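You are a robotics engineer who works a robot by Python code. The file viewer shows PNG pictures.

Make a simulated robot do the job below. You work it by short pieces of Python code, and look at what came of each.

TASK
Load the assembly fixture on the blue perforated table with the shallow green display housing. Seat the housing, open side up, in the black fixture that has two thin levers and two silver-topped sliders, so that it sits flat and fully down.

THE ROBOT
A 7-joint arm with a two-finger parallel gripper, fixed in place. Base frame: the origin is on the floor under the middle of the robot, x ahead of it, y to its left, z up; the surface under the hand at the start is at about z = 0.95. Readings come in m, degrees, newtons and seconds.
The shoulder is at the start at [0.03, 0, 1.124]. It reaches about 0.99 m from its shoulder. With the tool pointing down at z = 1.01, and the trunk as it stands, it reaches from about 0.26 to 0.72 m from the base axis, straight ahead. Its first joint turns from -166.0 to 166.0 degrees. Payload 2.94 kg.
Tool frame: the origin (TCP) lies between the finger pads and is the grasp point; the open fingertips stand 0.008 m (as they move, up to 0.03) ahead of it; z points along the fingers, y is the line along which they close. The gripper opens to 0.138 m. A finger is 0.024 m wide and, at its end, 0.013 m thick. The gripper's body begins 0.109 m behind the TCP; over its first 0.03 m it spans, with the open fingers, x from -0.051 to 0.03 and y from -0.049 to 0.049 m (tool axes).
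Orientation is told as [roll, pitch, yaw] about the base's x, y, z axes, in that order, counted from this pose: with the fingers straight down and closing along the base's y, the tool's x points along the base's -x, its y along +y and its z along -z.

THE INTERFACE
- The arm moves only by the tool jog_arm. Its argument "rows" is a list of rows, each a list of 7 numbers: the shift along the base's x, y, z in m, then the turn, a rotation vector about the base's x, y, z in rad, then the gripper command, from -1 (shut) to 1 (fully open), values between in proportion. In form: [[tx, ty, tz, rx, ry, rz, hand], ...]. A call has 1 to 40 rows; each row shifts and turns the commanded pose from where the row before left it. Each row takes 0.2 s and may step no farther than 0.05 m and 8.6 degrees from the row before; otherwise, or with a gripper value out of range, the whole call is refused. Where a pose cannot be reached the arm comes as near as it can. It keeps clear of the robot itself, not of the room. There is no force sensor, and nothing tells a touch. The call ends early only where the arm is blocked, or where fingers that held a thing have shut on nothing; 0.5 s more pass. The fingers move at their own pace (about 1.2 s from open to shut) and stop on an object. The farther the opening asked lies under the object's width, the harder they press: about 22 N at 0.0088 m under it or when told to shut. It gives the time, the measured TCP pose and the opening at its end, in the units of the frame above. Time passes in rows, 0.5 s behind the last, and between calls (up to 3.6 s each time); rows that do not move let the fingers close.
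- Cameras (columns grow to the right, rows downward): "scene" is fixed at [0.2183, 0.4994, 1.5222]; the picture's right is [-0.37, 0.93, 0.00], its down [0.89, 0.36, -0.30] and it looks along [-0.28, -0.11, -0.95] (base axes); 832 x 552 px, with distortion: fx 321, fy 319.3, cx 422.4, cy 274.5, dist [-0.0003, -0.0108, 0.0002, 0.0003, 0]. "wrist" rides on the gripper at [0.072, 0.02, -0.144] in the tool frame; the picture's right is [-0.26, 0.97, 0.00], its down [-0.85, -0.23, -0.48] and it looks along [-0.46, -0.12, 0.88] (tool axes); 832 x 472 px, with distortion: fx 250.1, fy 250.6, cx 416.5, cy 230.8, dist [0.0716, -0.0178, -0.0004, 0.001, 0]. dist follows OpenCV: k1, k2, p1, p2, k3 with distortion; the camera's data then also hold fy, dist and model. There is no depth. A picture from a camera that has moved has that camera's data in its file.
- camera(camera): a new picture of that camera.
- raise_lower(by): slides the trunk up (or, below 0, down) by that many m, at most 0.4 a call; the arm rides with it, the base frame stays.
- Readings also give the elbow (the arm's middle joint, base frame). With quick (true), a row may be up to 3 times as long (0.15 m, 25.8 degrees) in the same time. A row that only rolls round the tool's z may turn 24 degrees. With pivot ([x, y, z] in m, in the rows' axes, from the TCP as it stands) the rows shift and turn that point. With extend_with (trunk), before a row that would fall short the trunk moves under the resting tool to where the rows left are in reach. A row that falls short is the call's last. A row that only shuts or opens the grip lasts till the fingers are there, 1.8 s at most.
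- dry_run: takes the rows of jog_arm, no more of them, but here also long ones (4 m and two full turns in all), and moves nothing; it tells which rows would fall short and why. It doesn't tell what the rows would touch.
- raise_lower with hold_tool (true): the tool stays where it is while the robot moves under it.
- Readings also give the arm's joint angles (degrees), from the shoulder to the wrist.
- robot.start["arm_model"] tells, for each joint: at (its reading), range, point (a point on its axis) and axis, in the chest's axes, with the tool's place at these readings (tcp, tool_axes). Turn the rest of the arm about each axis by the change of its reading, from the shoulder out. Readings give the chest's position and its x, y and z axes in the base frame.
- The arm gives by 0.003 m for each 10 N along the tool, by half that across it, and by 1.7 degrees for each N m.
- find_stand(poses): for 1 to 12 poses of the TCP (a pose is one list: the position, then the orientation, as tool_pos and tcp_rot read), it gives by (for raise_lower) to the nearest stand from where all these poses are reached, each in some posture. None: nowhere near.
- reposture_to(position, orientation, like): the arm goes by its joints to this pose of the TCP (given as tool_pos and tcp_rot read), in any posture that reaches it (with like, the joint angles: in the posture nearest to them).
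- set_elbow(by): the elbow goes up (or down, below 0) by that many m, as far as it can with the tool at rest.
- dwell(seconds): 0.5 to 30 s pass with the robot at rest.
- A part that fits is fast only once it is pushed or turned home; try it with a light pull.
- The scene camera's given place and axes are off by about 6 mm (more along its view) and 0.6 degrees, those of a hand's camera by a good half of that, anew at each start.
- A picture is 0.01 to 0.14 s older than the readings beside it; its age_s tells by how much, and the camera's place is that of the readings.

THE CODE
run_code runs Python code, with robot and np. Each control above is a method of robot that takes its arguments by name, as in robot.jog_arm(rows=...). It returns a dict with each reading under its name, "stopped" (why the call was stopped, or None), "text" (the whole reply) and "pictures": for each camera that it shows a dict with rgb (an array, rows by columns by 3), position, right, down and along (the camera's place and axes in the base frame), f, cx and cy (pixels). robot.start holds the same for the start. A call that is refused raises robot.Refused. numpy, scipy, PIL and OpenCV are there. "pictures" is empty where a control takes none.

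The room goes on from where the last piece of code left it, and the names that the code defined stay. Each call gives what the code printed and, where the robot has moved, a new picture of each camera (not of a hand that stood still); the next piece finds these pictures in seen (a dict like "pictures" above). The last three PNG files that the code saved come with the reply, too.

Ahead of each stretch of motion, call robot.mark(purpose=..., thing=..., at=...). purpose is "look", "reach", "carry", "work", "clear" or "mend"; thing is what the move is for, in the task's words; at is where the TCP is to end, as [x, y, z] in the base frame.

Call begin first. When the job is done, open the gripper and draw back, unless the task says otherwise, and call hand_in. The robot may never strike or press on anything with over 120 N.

Request:
begin()

```text
The code runs in /workdir/runs/start0.
clock: 0.0
tool_pos: [0.0782, 0.484, 1.2668]
tcp_rot: [0.0, 0.0, 0.0]
opening: 0.1383
joint angles: [-85.2, 18.2, -1.4, 63.7, 0.4, 98.1, 84.0]
elbow: [0.0422, 0.1474, 1.4524]
trunk travel left (down, up): [-0.344, 0.11]
chest position: [0.0006, -0.0005, 1.123]
chest axes: [[1.0, 0.0, 0.0], [0.0, 1.0, 0.0], [0.0, 0.0, 1.0]]
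at 0 s; pictures: scene, wrist
```

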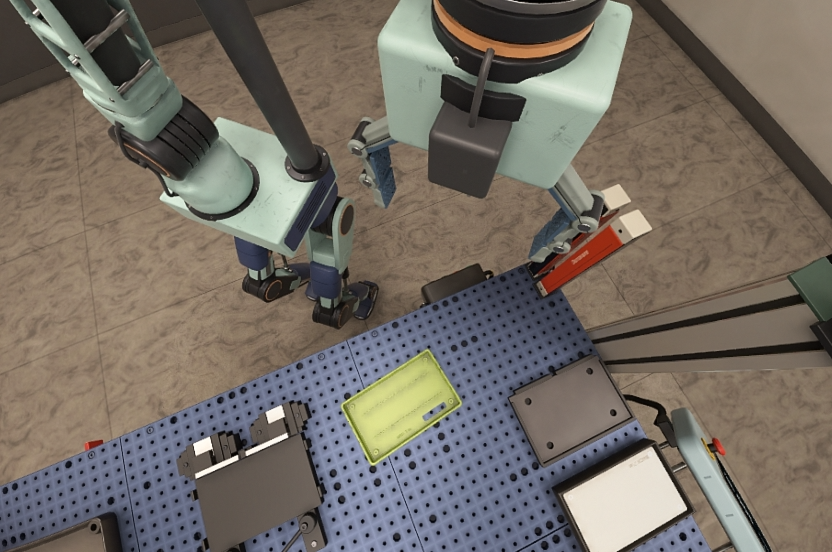

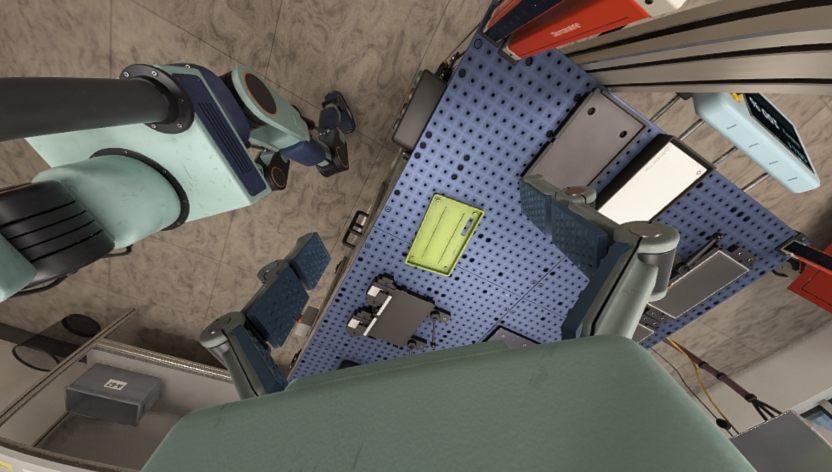

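```python
import cv2
from PIL import Image
print(robot.start.keys())
print(robot.start['arm_model'])
for k,p in robot.start['pictures'].items():
    print(k,{a:b for a,b in p.items() if a!='rgb'})
S=robot.start['pictures']['scene'];W=robot.start['pictures']['wrist']
def crop(p,x0,y0,x1,y1,s,name):
    im=p['rgb'] if isinstance(p,dict) else p
    c=cv2.resize(np.ascontiguousarray(im[y0:y1,x0:x1]),None,fx=s,fy=s,interpolation=cv2.INTER_CUBIC)
    Image.fromarray(c).save(name)
crop(S,160,380,360,552,6,'a.png')
crop(S,325,335,485,480,7,'b.png')
crop(W,330,180,520,370,6,'c.png')
```

```text
dict_keys(['stopped', 'text', 'clock', 'tool_pos', 'tcp_rot', 'opening', 'joint angles', 'elbow', 'trunk travel left (down, up)', 'chest position', 'chest axes', 'pictures', 'arm_model'])
{'at': [-85.19, 18.18, -1.36, 63.66, 0.43, 98.14, 83.95], 'range': [[-164.0, 164.0], [-84.0, 118.0], [-147.0, 147.0], [2.0, 147.0], [-164.0, 164.0], [-115.0, 115.0], [-172.0, 172.0]], 'point': [[0.03, 0.0, -0.14], [0.03, 0.0, 0.0], [0.0328, 0.0336, 0.1026], [0.0429, 0.1443, 0.3314], [0.0538, 0.2497, 0.3811], [0.0786, 0.484, 0.4149], [0.0786, 0.484, 0.3449]], 'axis': [[0.0, 0.0, -1.0], [-0.9965, 0.0838, 0.0], [0.0262, 0.3109, 0.9501], [-0.9943, 0.1063, -0.0074], [0.1041, 0.9844, 0.142], [-0.9945, 0.1052, 0.0], [0.0, 0.0004, -1.0]], 'slides': [False, False, False, False, False, False, False], 'tcp': [0.0786, 0.4841, 0.1429], 'tool_axes': [[-1.0, -0.0002, 0.0], [-0.0002, 1.0, 0.0004], [0.0, 0.0004, -1.0]]}
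scene {'position': array([0.2183, 0.4994, 1.5222]), 'right': array([-0.3728,  0.9279,  0.    ]), 'down': array([ 0.8852,  0.3556, -0.3   ]), 'along': array([-0.2784, -0.1119, -0.9539]), 'f': 321.0, 'cx': 422.4, 'cy': 274.5, 'fy': 319.3, 'dist': array([-0.0003, -0.0108,  0.0002,  0.0003,  0.    ]), 'model': 'radial', 'age_s': 0.048}
wrist {'position': array([0.0051, 0.5021, 1.4115]), 'right': array([ 2.604e-01,  9.655e-01, -7.000e-04]), 'down': array([ 0.8491, -0.2287,  0.4762]), 'along': array([ 0.4596, -0.1246, -0.8793]), 'f': 250.1, 'cx': 416.5, 'cy': 230.8, 'fy': 250.6, 'dist': array([ 0.0716, -0.0178, -0.0004,  0.001 ,  0.    ]), 'model': 'radial', 'age_s': 0.037}
at 0 s; pictures: a.png, b.png, c.png
```

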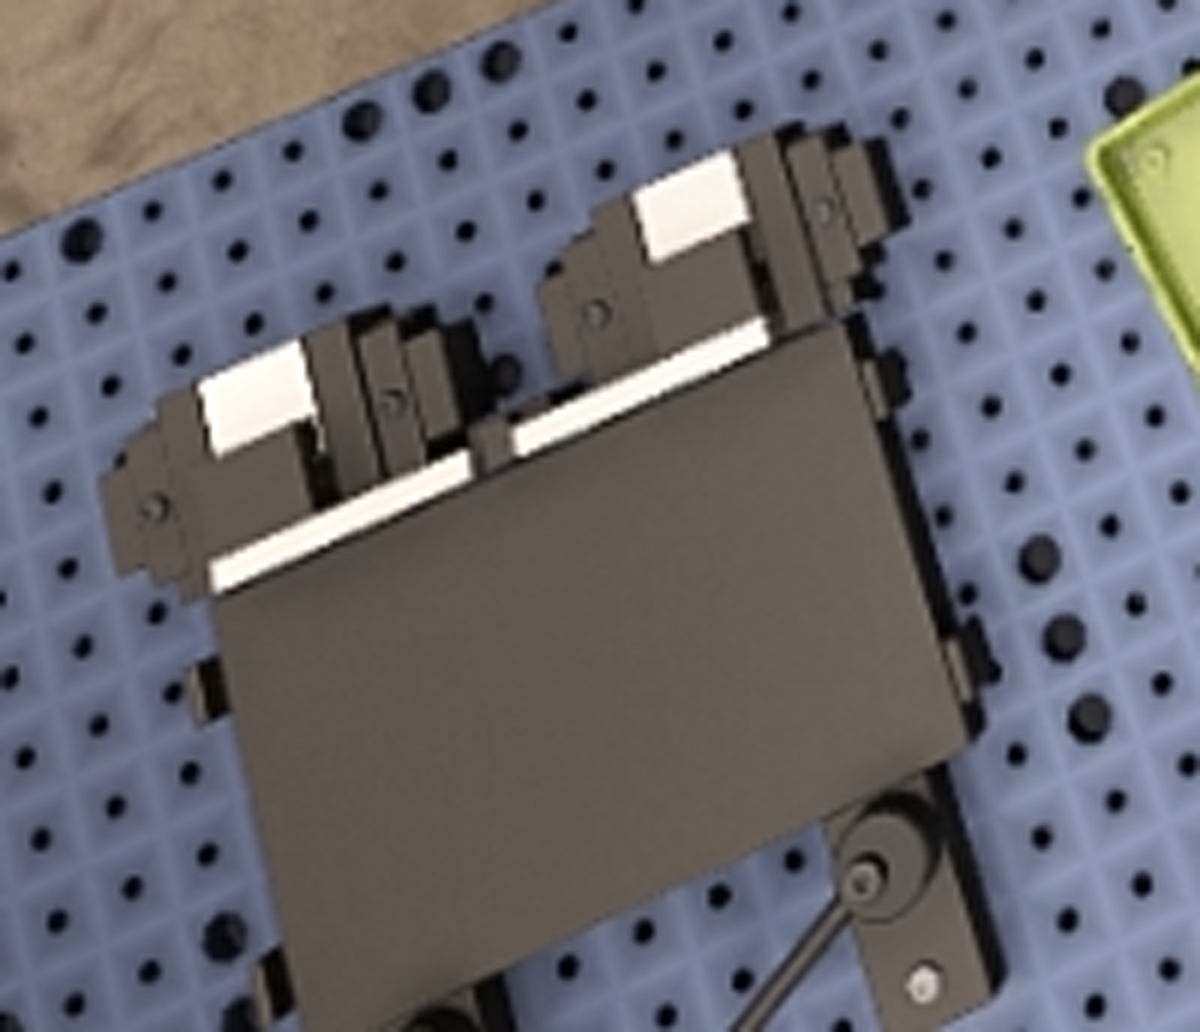

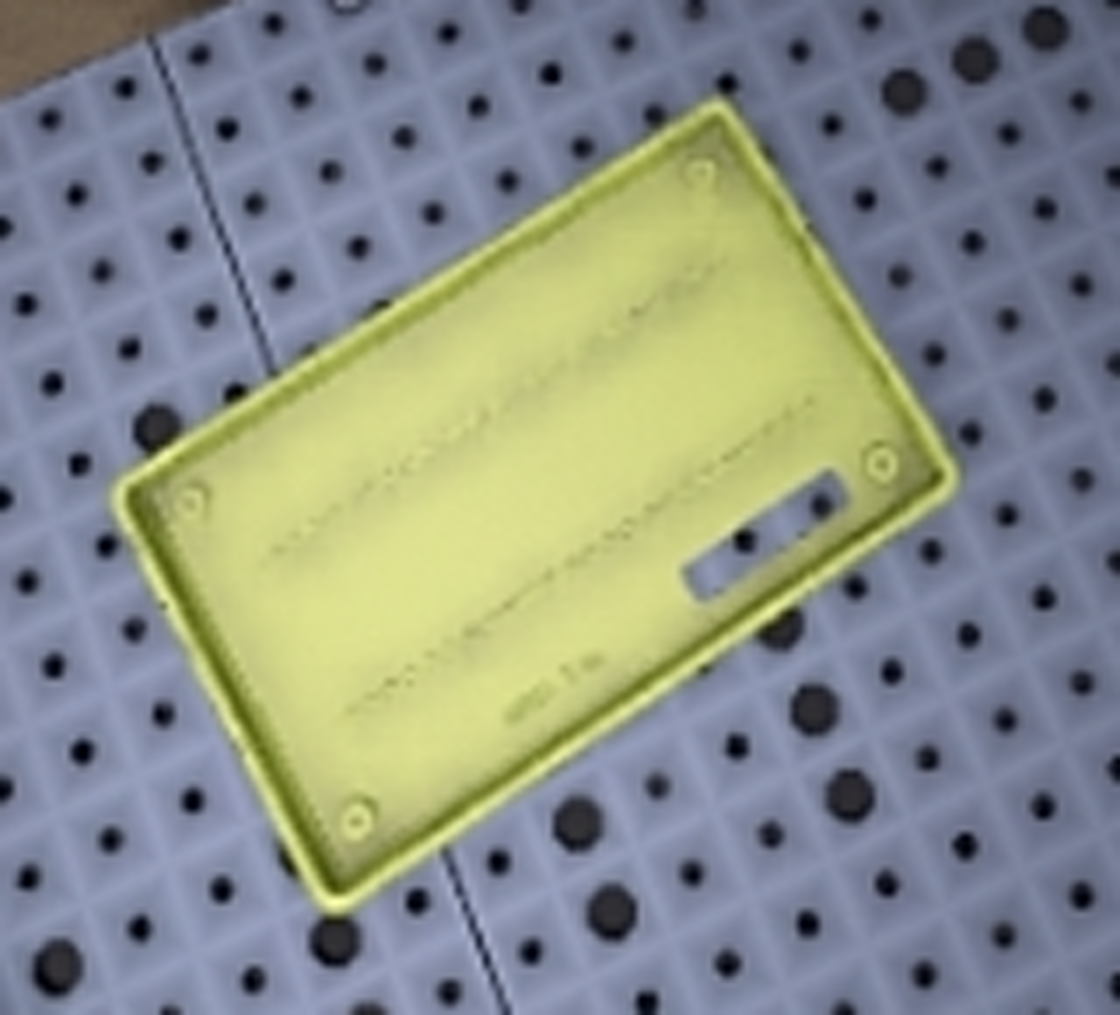

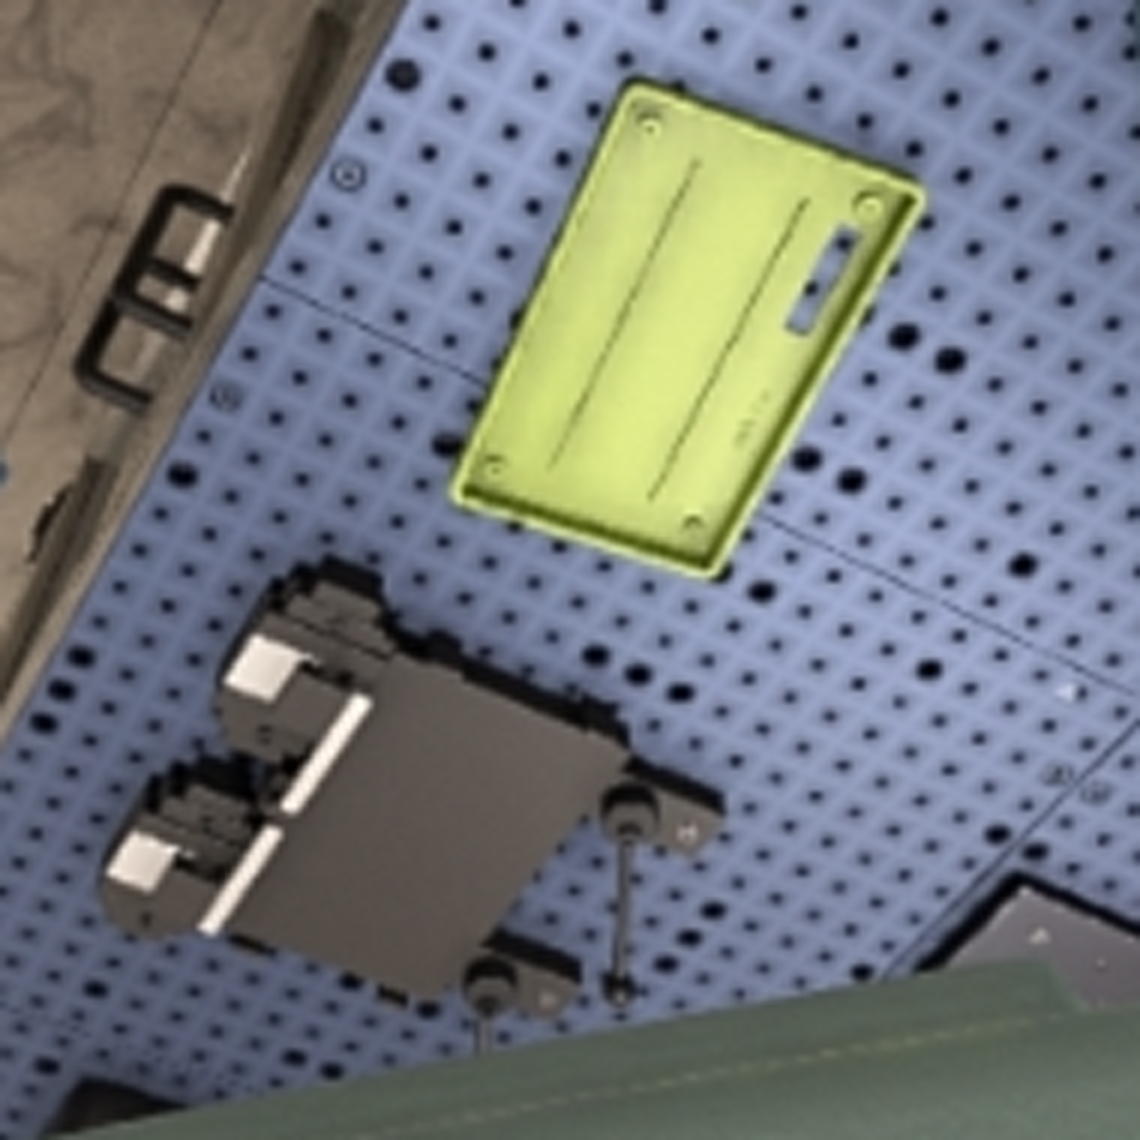

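```python
def Kof(p): return np.array([[p['f'],0,p['cx']],[0,p['fy'],p['cy']],[0,0,1.]])
def Rof(p):
    R=np.array([p['right'],p['down'],p['along']]).T
    u,_,vt=np.linalg.svd(R); return u@vt
def ray(p,uv):
    n=cv2.undistortPointsIter(np.array(uv,float).reshape(-1,1,2),Kof(p),np.array(p['dist'],float),None,None,(3,100,1e-10)).reshape(-1,2)
    d=np.c_[n,np.ones(len(n))]@Rof(p).T
    return d/np.linalg.norm(d,axis=1,keepdims=True)
def onz(p,uv,z):
    d=ray(p,uv); o=np.array(p['position'])
    return o+d*((z-o[2])/d[:,2])[:,None]
def proj(p,X):
    X=np.array(X,float).reshape(-1,3)
    c=(X-np.array(p['position']))@Rof(p)
    return cv2.projectPoints(c,np.zeros(3),np.zeros(3),Kof(p),np.array(p['dist'],float))[0].reshape(-1,2)
def tri(obs):
    A=np.zeros((3,3));b=np.zeros(3)
    for p,uv in obs:
        d=ray(p,uv)[0];M=np.eye(3)-np.outer(d,d);A+=M;b+=M@np.array(p['position'])
    X=np.linalg.solve(A,b)
    return X,[np.round(proj(p,X)[0]-np.array(uv),1) for p,uv in obs]
def un(x0,y0,s,uv): return ((np.array(uv,float)+.5)/s-.5+[x0,y0])
np.set_printoptions(precision=4,suppress=True,linewidth=150)
hs=[un(325,335,7,u) for u in [(110,490),(722,92),(963,480),(333,918)]]
hw=[un(330,180,6,u) for u in [(447,498),(630,80),(928,188),(718,578)]]
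for a,b in zip(hs,hw): print('h',*tri([(S,a),(W,b)]))
fs=[(690,207),(256,398),(762,331),(213,578),(924,985),(862,879),(1040,557),(1064,638),(1089,718),(501,60),(431,91),(362,121),(824,209),(597,313),(155,508)]
fw=[(266,667),(143,862),(360,700),(208,928),(687,831),(628,826),(596,655),(638,674),(680,692),(81,656),(62,689),(44,722),(328,614),(265,737),(146,918)]
for a,b in zip(fs,fw): print(a,*tri([(S,un(160,380,6,a)),(W,un(330,180,6,b))]))
def ortho(p,z,x0,x1,y0,y1,res=0.0005,name=None):
    # picture: up=+x, left=+y
    xs=np.arange(x1,x0,-res);ys=np.arange(y1,y0,-res)
    Y,X=np.meshgrid(ys,xs)
    uv=proj(p,np.c_[X.ravel(),Y.ravel(),np.full(X.size,z)]).astype(np.float32)
    im=cv2.remap(np.ascontiguousarray(p['rgb']),uv[:,0].reshape(X.shape),uv[:,1].reshape(X.shape),cv2.INTER_CUBIC)
    if name: Image.fromarray(im).save(name)
    return im
ortho(S,.95,.1,.7,-.1,.7,.0007,'a.png');ortho(W,.95,.1,.7,-.1,.7,.0007,'b.png')
```

```text
h [0.3113 0.3916 0.9591] [array([-0.4, -0.2]), array([ 0.3, -0.1])]
h [0.1731 0.4917 0.9554] [array([0.3, 0.1]), array([-0.3,  0.1])]
h [0.2352 0.5774 0.9556] [array([0.5, 0.2]), array([-0.5,  0.1])]
h [0.3725 0.4785 0.9598] [array([0.6, 0.3]), array([-0.4,  0.1])]
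(690, 207) [0.3616 0.3039 0.9693] [array([0.2, 0.1]), array([-0.1,  0. ])]
(256, 398) [0.4439 0.2227 0.9717] [array([-0.1, -0.1]), array([ 0.1, -0. ])]
(762, 331) [0.3777 0.3385 0.9799] [array([-0.3, -0.2]), array([ 0.2, -0.1])]
(213, 578) [0.4805 0.2385 0.9783] [array([-0., -0.]), array([ 0., -0.])]
(924, 985) [0.4975 0.4403 0.9608] [array([-0.1, -0. ]), array([ 0., -0.])]
(862, 879) [0.4794 0.4181 0.9693] [array([0.4, 0.2]), array([-0.3,  0.1])]
(1040, 557) [0.4075 0.4239 0.9479] [array([0.1, 0.1]), array([-0.1,  0. ])]
(1064, 638) [0.4223 0.4378 0.9469] [array([0.1, 0. ]), array([-0.,  0.])]
(1089, 718) [0.4364 0.4519 0.9464] [array([0.2, 0.1]), array([-0.1,  0. ])]
(501, 60) [0.3533 0.2271 0.9486] [array([-0.3, -0.2]), array([ 0.2, -0.1])]
(431, 91) [0.3682 0.2124 0.9473] [array([-0.3, -0.2]), array([ 0.3, -0.1])]
(362, 121) [0.3823 0.1988 0.9476] [array([-0.3, -0.2]), array([ 0.3, -0.1])]
(824, 209) [0.3509 0.3328 0.9596] [array([-0.6, -0.4]), array([ 0.5, -0.1])]
(597, 313) [0.3924 0.2942 0.9724] [array([-0.4, -0.2]), array([ 0.3, -0.1])]
(155, 508) [0.4767 0.2112 0.97  ] [array([-0.3, -0.2]), array([ 0.2, -0.1])]
at 0 s; pictures: a.png, b.png
```

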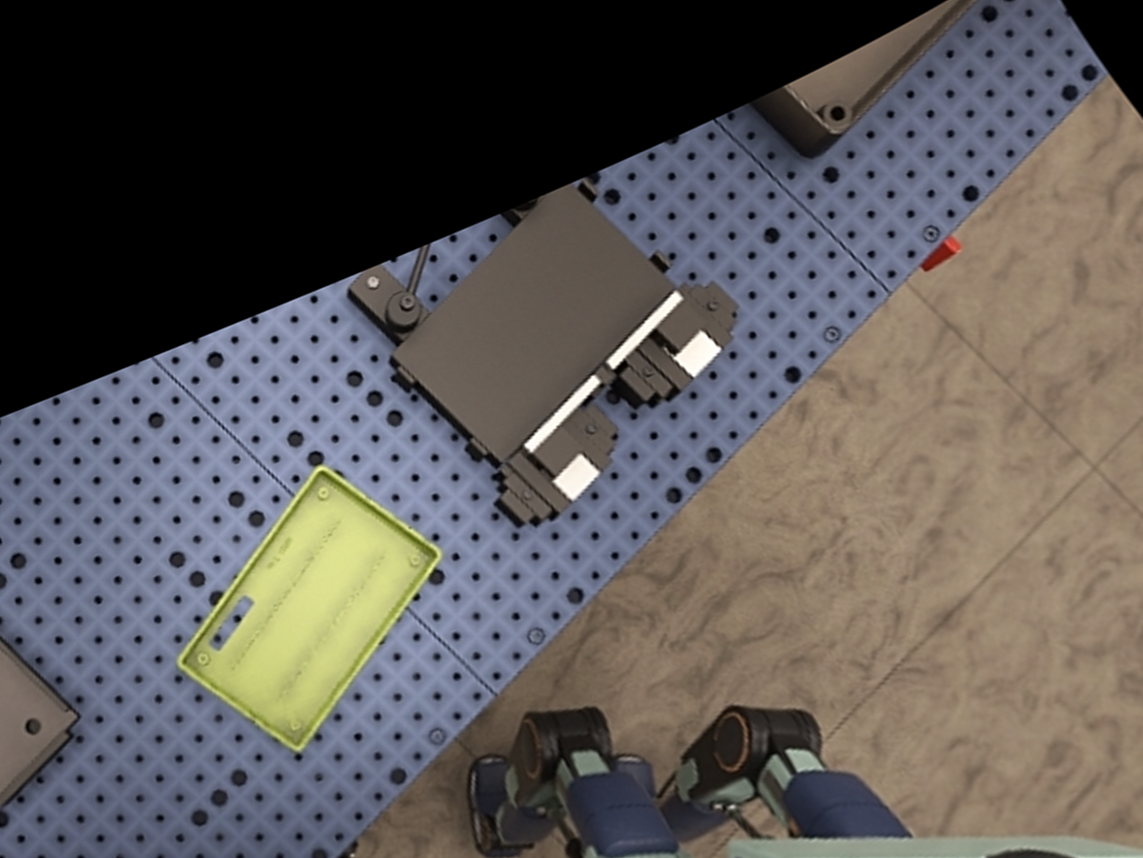

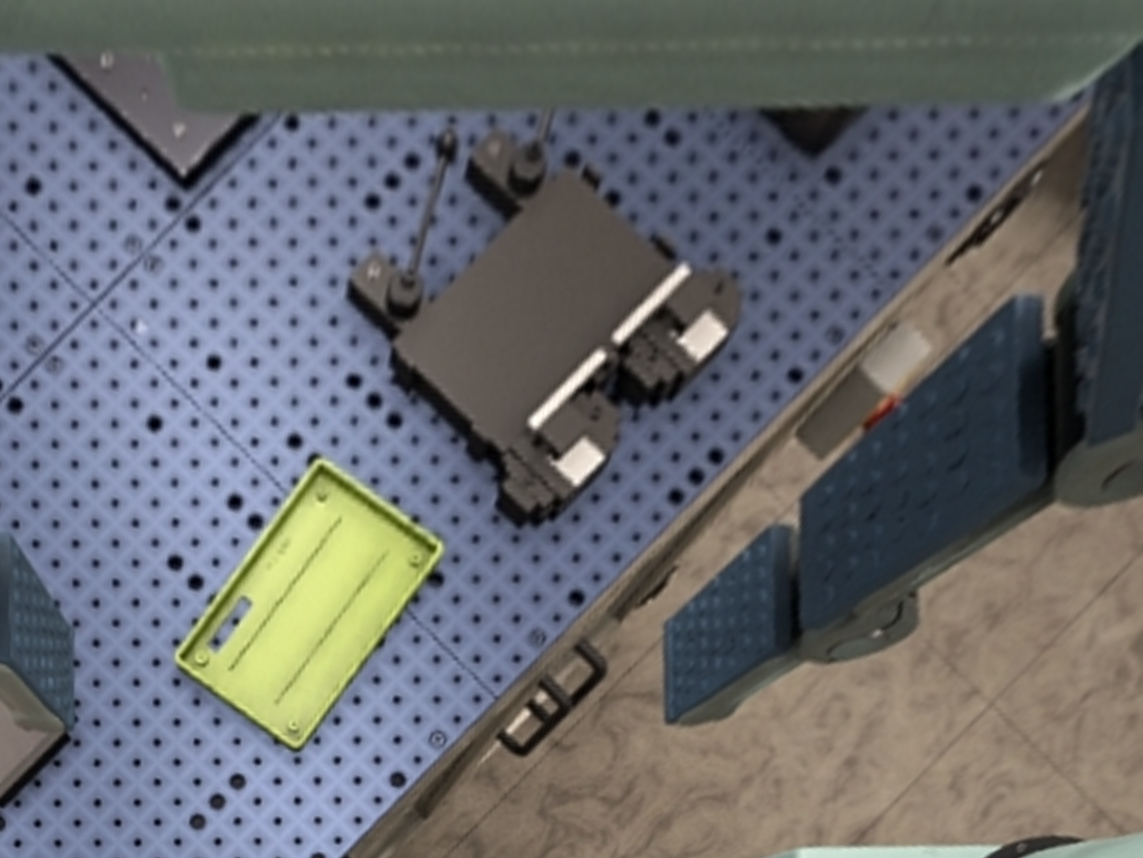

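```python
from scipy import ndimage as ndi
from scipy.optimize import least_squares
from scipy.spatial.transform import Rotation as Ro
def holes(p):
    im=p['rgb'].astype(np.float32)
    g=im[...,2]
    bl=cv2.GaussianBlur(im,(0,0),1.0)
    blue=((bl[...,2]-bl[...,0])>14)&(bl[...,2]>75)&((bl[...,2]-bl[...,1])>12)
    blue=ndi.binary_closing(blue,np.ones((7,7)))|(ndi.binary_fill_holes(blue)&ndi.binary_closing(blue,np.ones((15,15))))
    ok=ndi.binary_erosion(blue,np.ones((7,7)))
    bg=cv2.medianBlur(p['rgb'][...,2].copy(),21).astype(np.float32)
    d=np.clip(1-g/np.maximum(bg,1),0,1)
    lab,n=ndi.label(d>0.3)
    out=[]
    for i,sl in enumerate(ndi.find_objects(lab)):
        h=sl[0].stop-sl[0].start;w=sl[1].stop-sl[1].start
        if h>14 or w>14 or max(h,w)>2.2*min(h,w)+1: continue
        y0,y1,x0,x1=sl[0].start-1,sl[0].stop+1,sl[1].start-1,sl[1].stop+1
        if y0<1 or x0<1 or y1>=g.shape[0] or x1>=g.shape[1]: continue
        if not ok[sl].all(): continue
        dd=d[y0:y1,x0:x1]
        if dd.max()<0.5: continue
        wgt=np.clip(dd-.15,0,1)
        yy,xx=np.mgrid[y0:y1,x0:x1]
        out.append([(wgt*xx).sum()/wgt.sum(),(wgt*yy).sum()/wgt.sum(),wgt.sum()])
    return np.array(out)
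for nm,p in (('a',S),('b',W)):
    h=holes(p);X=onz(p,h[:,:2],.948)
    best=[]
    for ang in np.arange(42,48,.05):
        a=np.radians(ang);u=X[:,0]*np.cos(a)+X[:,1]*np.sin(a);v=-X[:,0]*np.sin(a)+X[:,1]*np.cos(a)
        for pit in np.arange(.019,.021,.00002):
            best.append((abs(np.exp(2j*np.pi*u/pit).mean())+abs(np.exp(2j*np.pi*v/pit).mean()),ang,pit,np.angle(np.exp(2j*np.pi*u/pit).mean())/2/np.pi*pit,np.angle(np.exp(2j*np.pi*v/pit).mean())/2/np.pi*pit))
    print(len(h),max(best))
    im=cv2.resize(p['rgb'],None,fx=2,fy=2,interpolation=cv2.INTER_CUBIC)
    for x,y,_ in h: cv2.circle(im,(int(round(x*2+.5)),int(round(y*2+.5))),2,(255,0,0),-1)
    Image.fromarray(im).save(nm+'.png')
```

```text
372 (np.float64(1.8718437162499924), np.float64(45.5499999999998), np.float64(0.019779999999999968), np.float64(-0.005083725673640728), np.float64(0.0050059551854947735))
375 (np.float64(1.9522320300777434), np.float64(45.5499999999998), np.float64(0.019819999999999966), np.float64(-0.006674818067569355), np.float64(0.006455889518120249))
at 0 s; pictures: a.png, b.png
```

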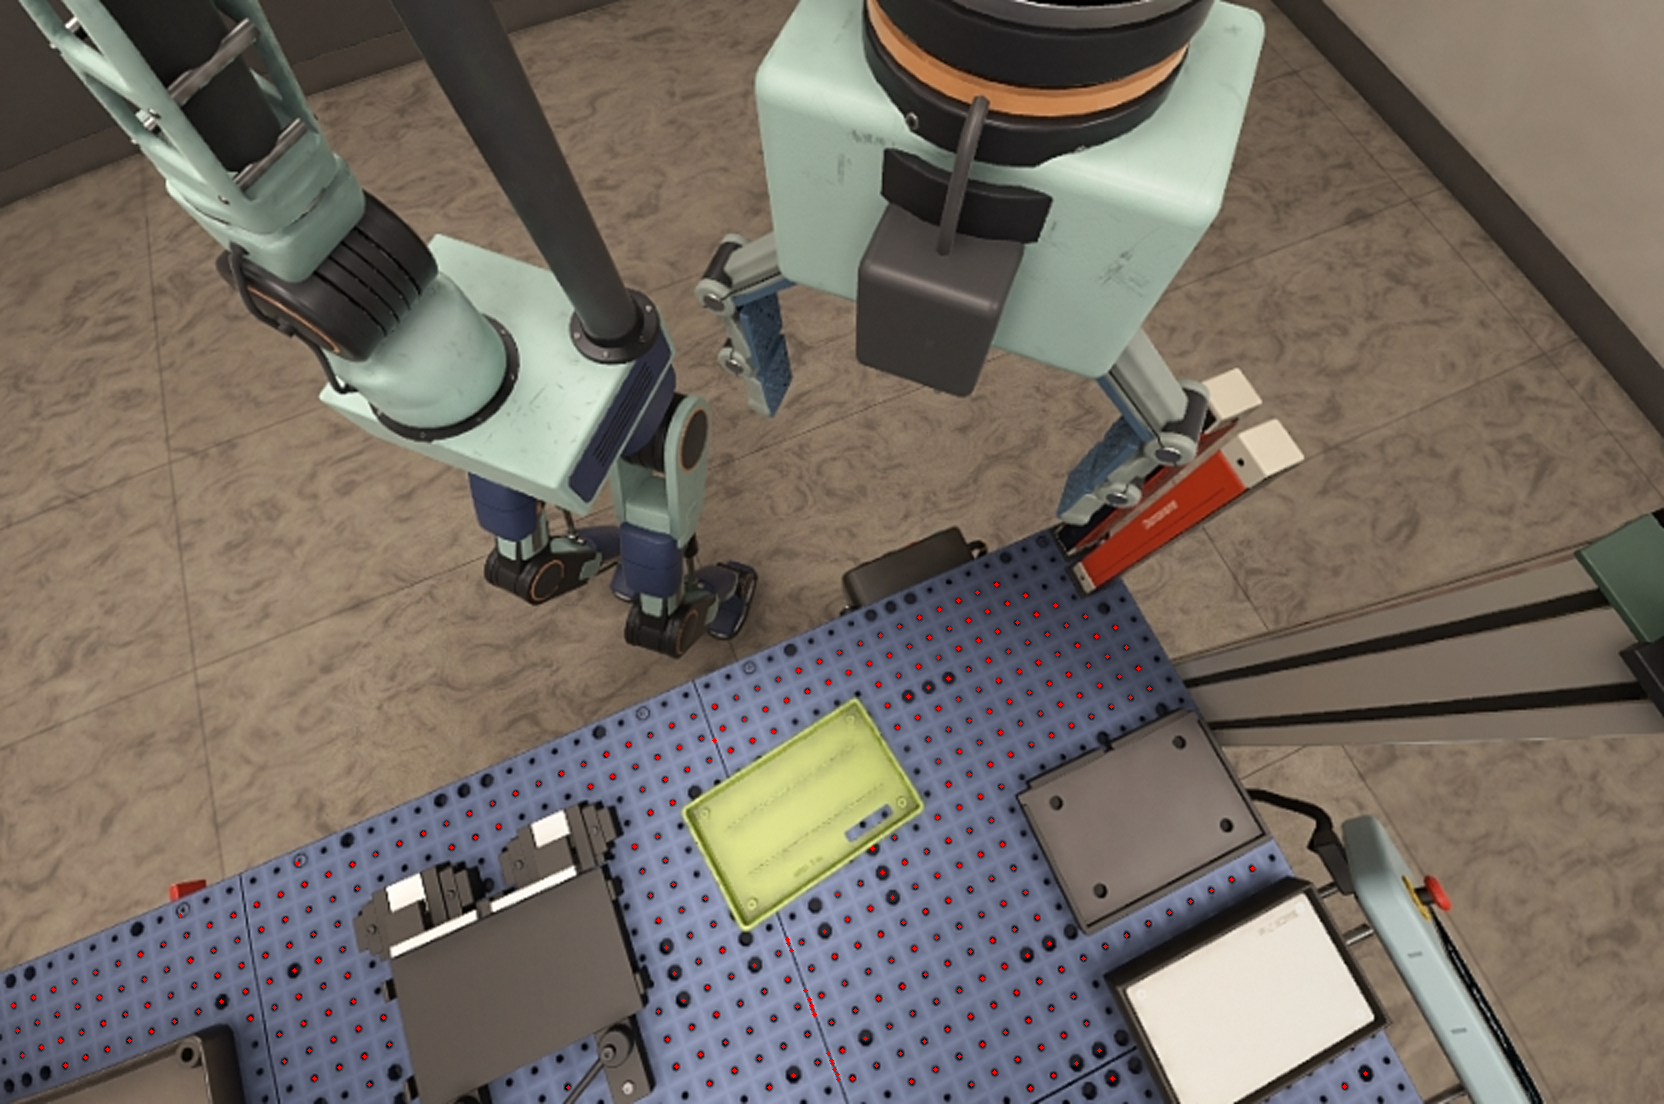

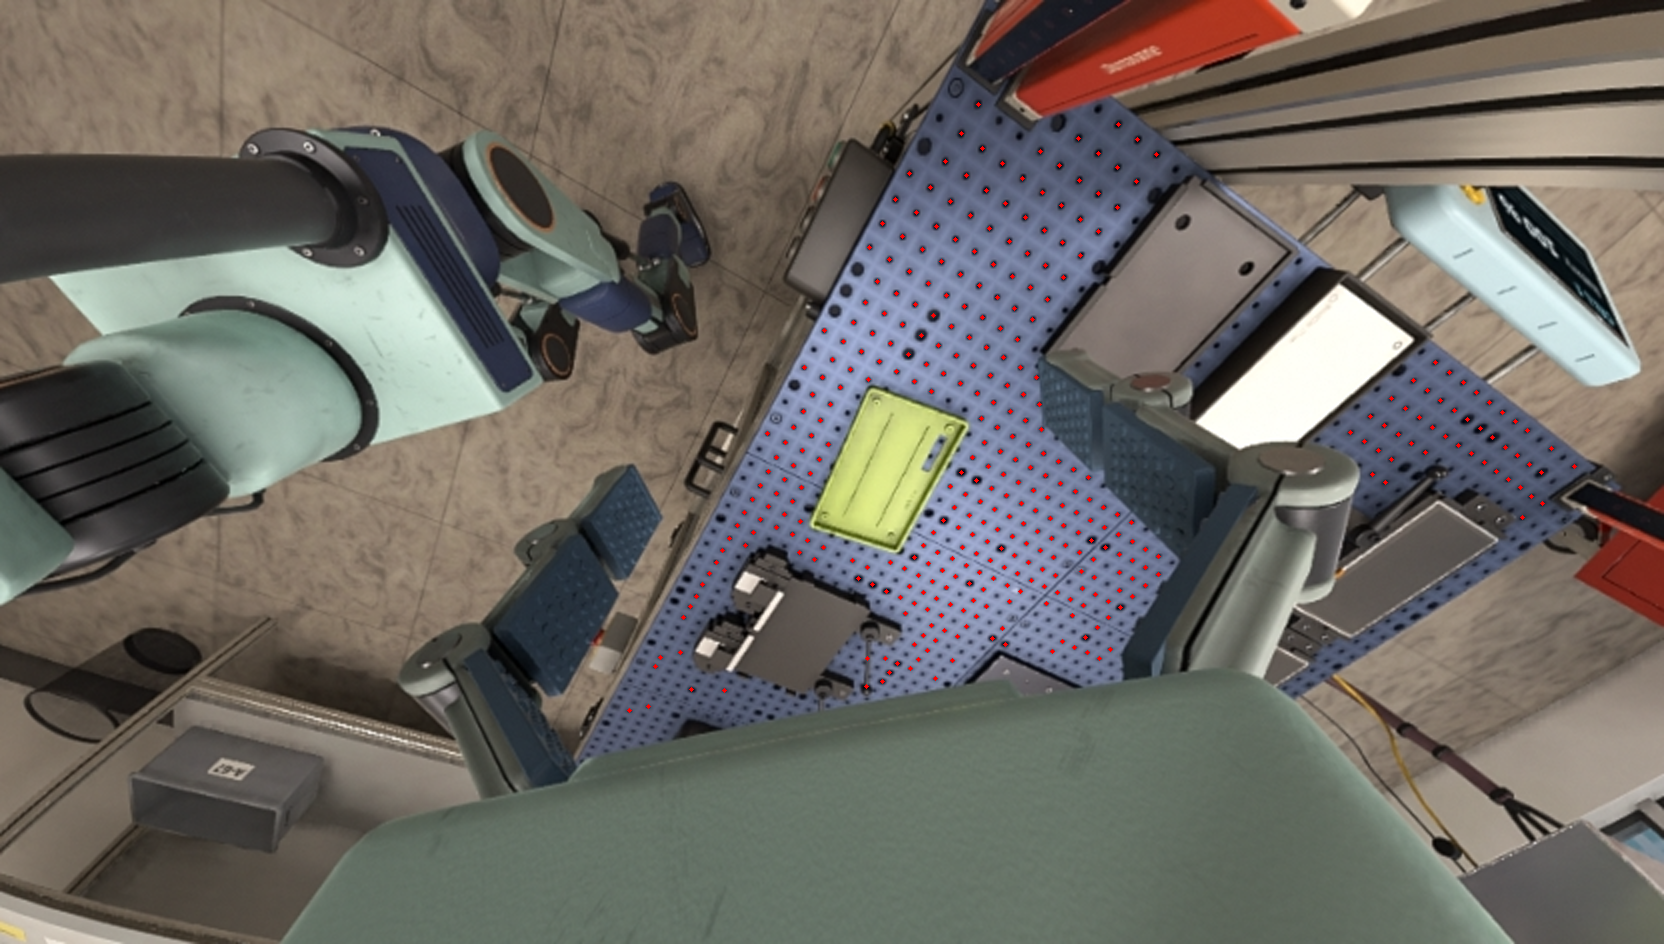

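```python
TH=np.radians(45.55-90);PIT=.02
def Rz(a): return Ro.from_rotvec([0,0,a]).as_matrix()
# table frame: a right, b away from robot, origin on a hole near the fixture
RT=Rz(TH)
h=holes(W);X=onz(W,h[:,:2],.948);i=np.argmin(np.linalg.norm(X[:,:2]-[.4075,.4239],axis=1));OT=X[i].copy();print(OT)
def totab(p,R=None,t=None):
    q=dict(p)
    if R is None: R=RT.T@Rof(p);t=RT.T@(np.array(p['position'])-OT)
    q['right'],q['down'],q['along']=R.T;q['position']=t;return q
def fit(p,pit0=.0198,verbose=True):
    q=totab(p);q['position']=q['position']*PIT/pit0
    h=holes(p)[:,:2]
    for tol in (.3,.2,.12,.08):
        X=onz(q,h,0);ij=np.round(X[:,:2]/PIT);m=np.abs(X[:,:2]/PIT-ij).max(1)<tol
        G=np.c_[ij[m]*PIT,np.zeros(m.sum())];R0=Rof(q);t0=q['position']
        f=lambda x:(proj(totab(p,Ro.from_rotvec(x[:3]).as_matrix()@R0,t0+x[3:]),G)-h[m]).ravel()
        r=least_squares(f,np.zeros(6),loss='soft_l1',f_scale=.15)
        q=totab(p,Ro.from_rotvec(r.x[:3]).as_matrix()@R0,t0+r.x[3:])
    q['G']=G;q['h']=h[m];q['raw']=p
    if verbose: print(m.sum(),len(m),'med',np.median(np.abs(r.fun)),'pos',q['position'],'nom',totab(p)['position'],'rot',np.degrees(Ro.from_matrix(Rof(q)@Rof(totab(p)).T).as_rotvec()))
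    return q
S0=fit(S);W0=fit(W)
for a,b in zip(hs,hw): print('h',*tri([(S0,a),(W0,b)]))
for a,b in zip(fs,fw): print(a,*tri([(S0,un(160,380,6,a)),(W0,un(330,180,6,b))]))
crop(S,170,395,270,495,11,'a.png');crop(S,235,390,335,510,10,'b.png');crop(W,340,265,460,360,11,'c.png')
```

```text
[0.4077 0.4238 0.948 ]
355 372 med 0.03386135129395029 pos [-0.1896 -0.0789  0.5814] nom [-0.1881 -0.0787  0.5742] rot [-0.1035  0.1204  0.0324]
372 375 med 0.04211287993379642 pos [-0.344  -0.2305  0.4647] nom [-0.3422 -0.2261  0.4635] rot [ 0.3377 -0.0202  0.0597]
h [-0.0475 -0.0917  0.0122] [array([-0.4, -0.2]), array([ 0.3, -0.1])]
h [-0.2175 -0.1176  0.011 ] [array([0.1, 0. ]), array([-0.1,  0. ])]
h [-0.2332 -0.0124  0.0102] [array([0.1, 0. ]), array([-0.1,  0. ])]
h [-0.0646  0.0139  0.013 ] [array([0.4, 0.2]), array([-0.3,  0.1])]
(690, 207) [ 0.051  -0.1191  0.0216] [array([0.4, 0.2]), array([-0.3,  0.1])]
(256, 398) [ 0.1682 -0.1193  0.0233] [array([0.2, 0.1]), array([-0.1,  0. ])]
(762, 331) [ 0.0384 -0.0829  0.0321] [array([-0.2, -0.1]), array([ 0.2, -0.1])]
(213, 578) [ 0.1835 -0.0821  0.0298] [array([0.2, 0.1]), array([-0.1,  0. ])]
(924, 985) [0.0523 0.0749 0.0137] [array([-0.2, -0.1]), array([ 0.1, -0. ])]
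(862, 879) [0.0552 0.0462 0.0219] [array([0.3, 0.2]), array([-0.2,  0. ])]
(1040, 557) [-0.0009 -0.0005  0.0008] [array([0., 0.]), array([-0.,  0.])]
(1064, 638) [-0.0001  0.0199 -0.0001] [array([-0., -0.]), array([ 0., -0.])]
(1089, 718) [ 0.0001  0.04   -0.0006] [array([0., 0.]), array([-0.,  0.])]
(501, 60) [ 0.0991 -0.1801  0.0008] [array([0.1, 0. ]), array([-0.1,  0. ])]
(431, 91) [ 0.1203 -0.1802 -0.0007] [array([0.1, 0. ]), array([-0.,  0.])]
(362, 121) [ 0.1402 -0.18   -0.0005] [array([0.1, 0. ]), array([-0.,  0.])]
(824, 209) [ 0.0227 -0.106   0.0121] [array([-0.5, -0.3]), array([ 0.4, -0.1])]
(597, 313) [ 0.0803 -0.1043  0.0244] [array([-0.2, -0.1]), array([ 0.1, -0. ])]
(155, 508) [ 0.2    -0.1044  0.0214] [array([-0.1, -0. ]), array([ 0., -0.])]
at 0 s; pictures: a.png, b.png, c.png
```

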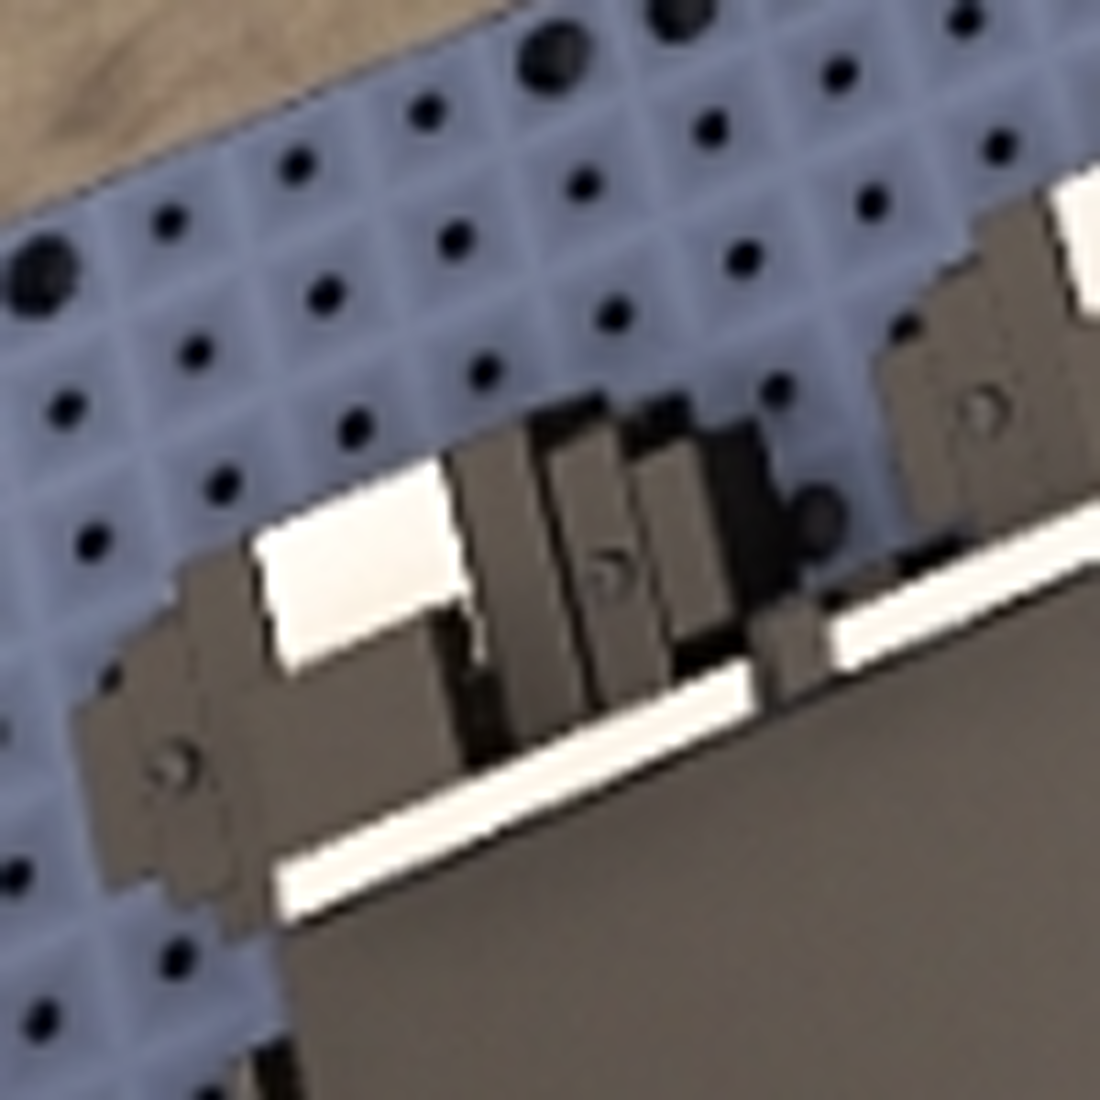

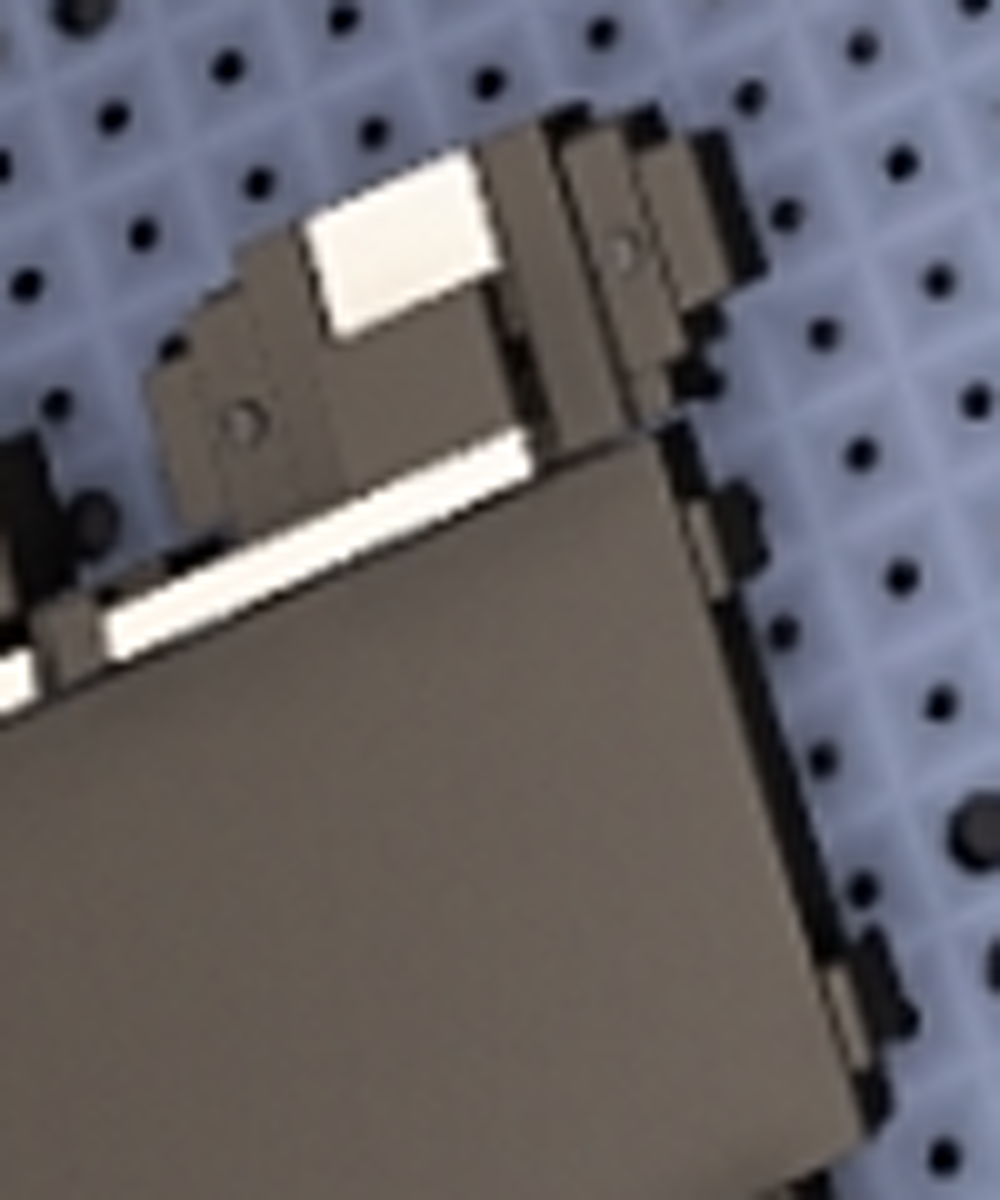

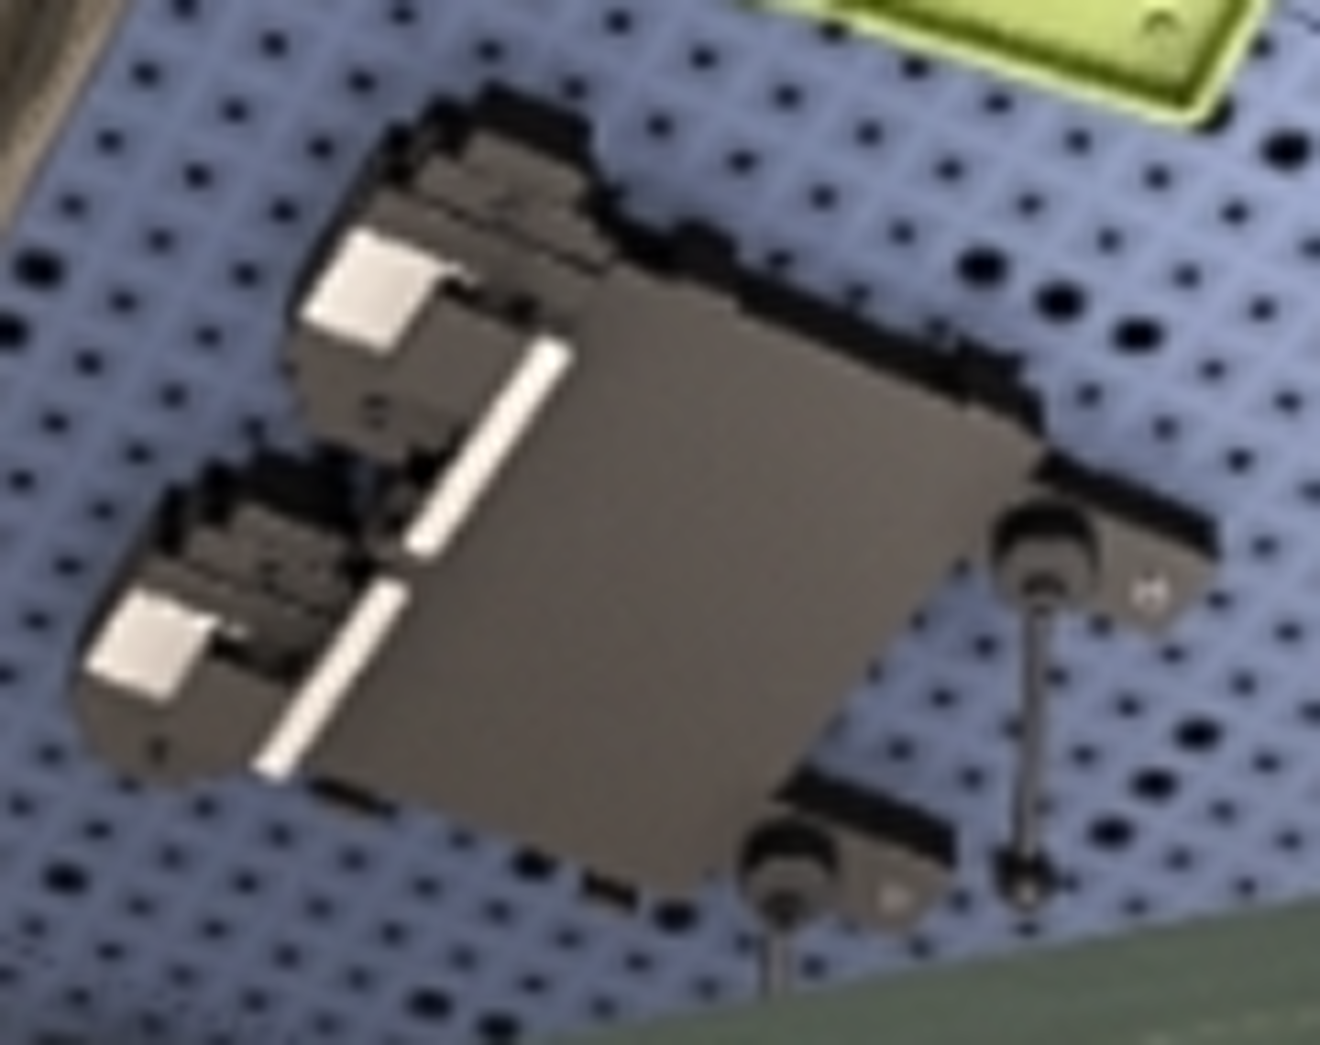

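```python
R0tool=np.diag([-1.,1,-1])
def Rtool(rpy): return Ro.from_euler('xyz',rpy,degrees=True).as_matrix()@R0tool
def g(w): return float(np.clip(-1+2*w/.138,-1,1))
cmd={'p':np.array(robot.start['tool_pos'],float),'R':Rtool(robot.start['tcp_rot'])}
def mkrows(p1,R1,n,hand,ctrl=(),rotend=1.0):
    P=[cmd['p']]+[np.array(c,float) for c in ctrl]+[np.array(p1,float)]
    def bez(t):
        Q=list(P)
        while len(Q)>1: Q=[(1-t)*a+t*b for a,b in zip(Q[:-1],Q[1:])]
        return Q[0]
    ts=np.linspace(0,1,400);B=np.array([bez(t) for t in ts]);L=np.r_[0,np.cumsum(np.linalg.norm(np.diff(B,axis=0),axis=1))]+ts*1e-9
    s=(1-np.cos(np.pi*np.arange(n+1)/n))/2
    pts=np.array([bez(np.interp(x*L[-1],L,ts)) for x in s])
    rv=Ro.from_matrix(R1@cmd['R'].T).as_rotvec();sr=np.clip(s/rotend,0,1)
    hh=hand if np.ndim(hand) else [hand]*n
    return [[*map(float,pts[i+1]-pts[i]),*map(float,rv*(sr[i+1]-sr[i])),float(hh[i])] for i in range(n)]
log=[]
def go(p1,R1,n,hand,ctrl=(),rotend=1.0):
    rows=mkrows(p1,R1,n,hand,ctrl,rotend)
    r=robot.jog_arm(rows=rows);cmd['p']=np.array(p1,float);cmd['R']=R1
    print(r['text']);print('cmd',cmd['p'],'err',np.array(r['tool_pos'])-cmd['p']);log.append(r);return r
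p1=[.302,.528,1.07];R1=Rtool([0,0,-35.7])
ctrl=[[.13,.495,1.13],[.28,.524,1.13]]
d=robot.dry_run(rows=mkrows(p1,R1,13,g(.024),ctrl));print(d['text'])
print(robot.find_stand(poses=[[.302,.528,.975,0,0,-35.7],[.505,.365,.99,0,0,-44.5],[.505,.365,1.12,0,0,-44.5]])['text'])
```

```text
every row is in reach
by: 0.1
at 0 s; pictures: scene, wrist
```

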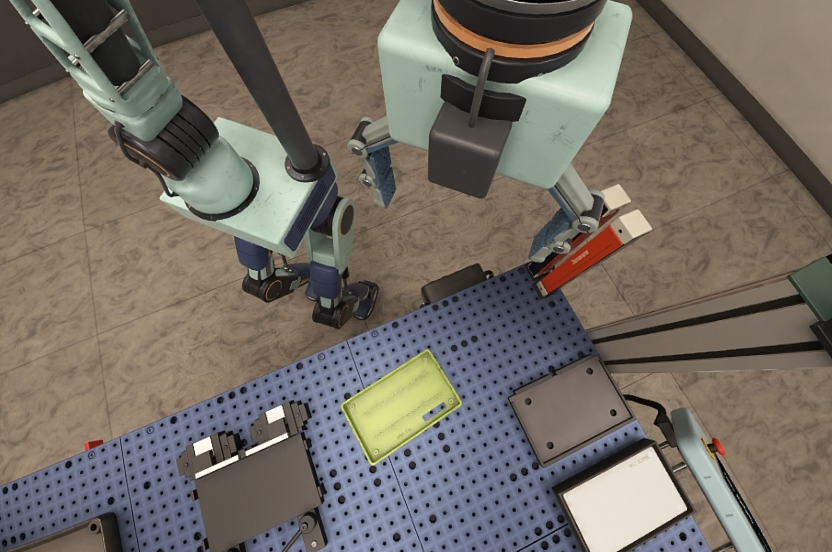

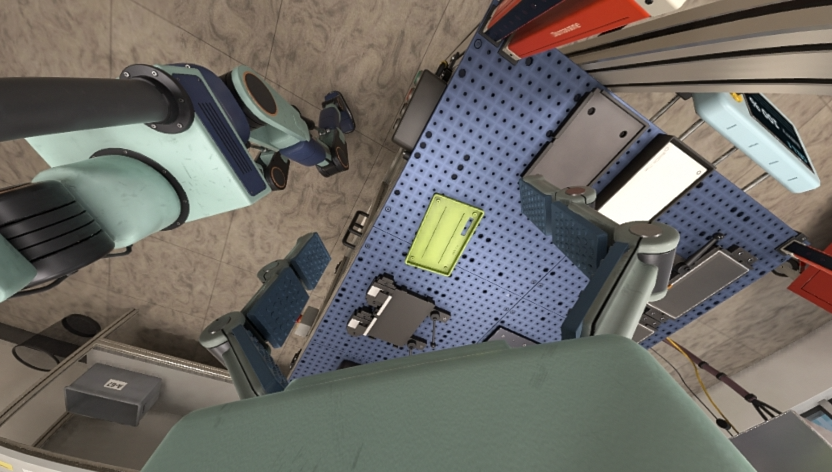

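```python
rows=mkrows(p1,R1,13,g(.024),ctrl)+[[0,0,-.1,0,0,0,-1],[0,0,.09,0,0,0,-1],[.203,-.163,0,0,0,-.15,-1],[0,0,-.075,0,0,0,-1],[0,0,.14,0,0,0,-1]]
print(robot.dry_run(rows=rows)['text'])
for ps in [[.302,.528,.975,0,0,-35.7],[.505,.365,.99,0,0,-44.5],[.505,.365,1.12,0,0,-44.5]]: print(robot.find_stand(poses=[ps])['text'])
S2=robot.camera(camera='scene')['pictures']['scene'];print(np.abs(S2['rgb'].astype(int)-S['rgb']).mean())
```

```text
every row is in reach
by: 0.1
by: 0.1
by: 0.1
0.7986074821163136
at 0 s; pictures: scene, wrist
```

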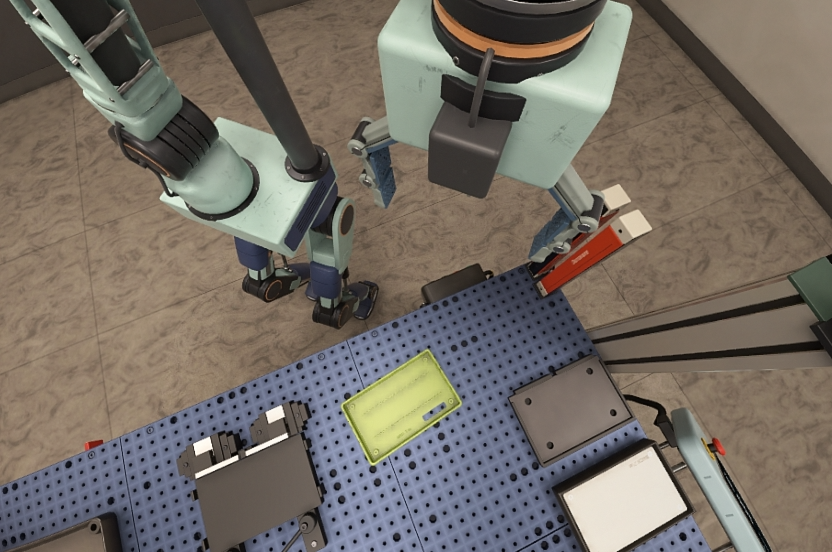

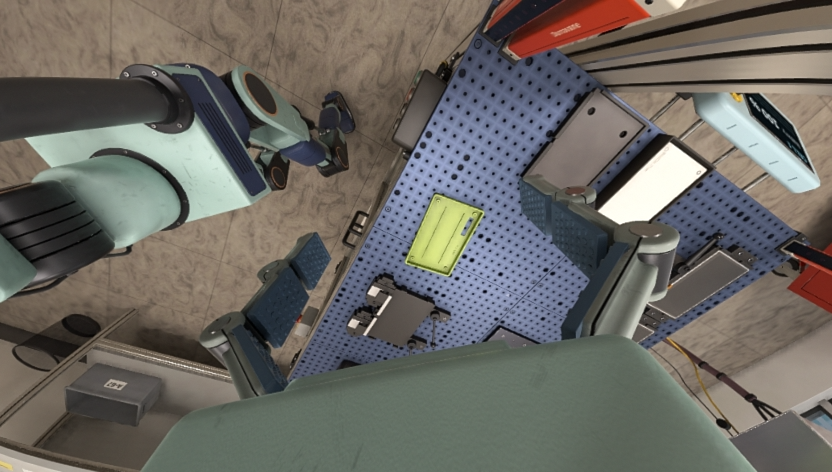

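```python
robot.mark(purpose='reach',thing='green display housing',at=[.302,.528,.977])
r=go(p1,R1,13,g(.024),ctrl)
```

```text
clock: 3.0
tool_pos: [0.3036, 0.5278, 1.0715]
tcp_rot: [-0.2, -0.1, -35.7]
opening: 0.0234
joint angles: [-68.3, 37.9, -9.9, 65.5, 6.2, 77.1, 94.7]
elbow: [0.1267, 0.2276, 1.3846]
joints allow a turn about the tool's z of: [90.0, -290.0]
trunk travel left (down, up): [-0.344, 0.11]
chest position: [0.0005, -0.0006, 1.123]
chest axes: [[1.0, 0.0, 0.0001], [0.0, 1.0, 0.0001], [-0.0001, -0.0001, 1.0]]
cmd [0.302 0.528 1.07 ] err [ 0.0016 -0.0002  0.0015]
at 3 s; pictures: scene, wrist
```

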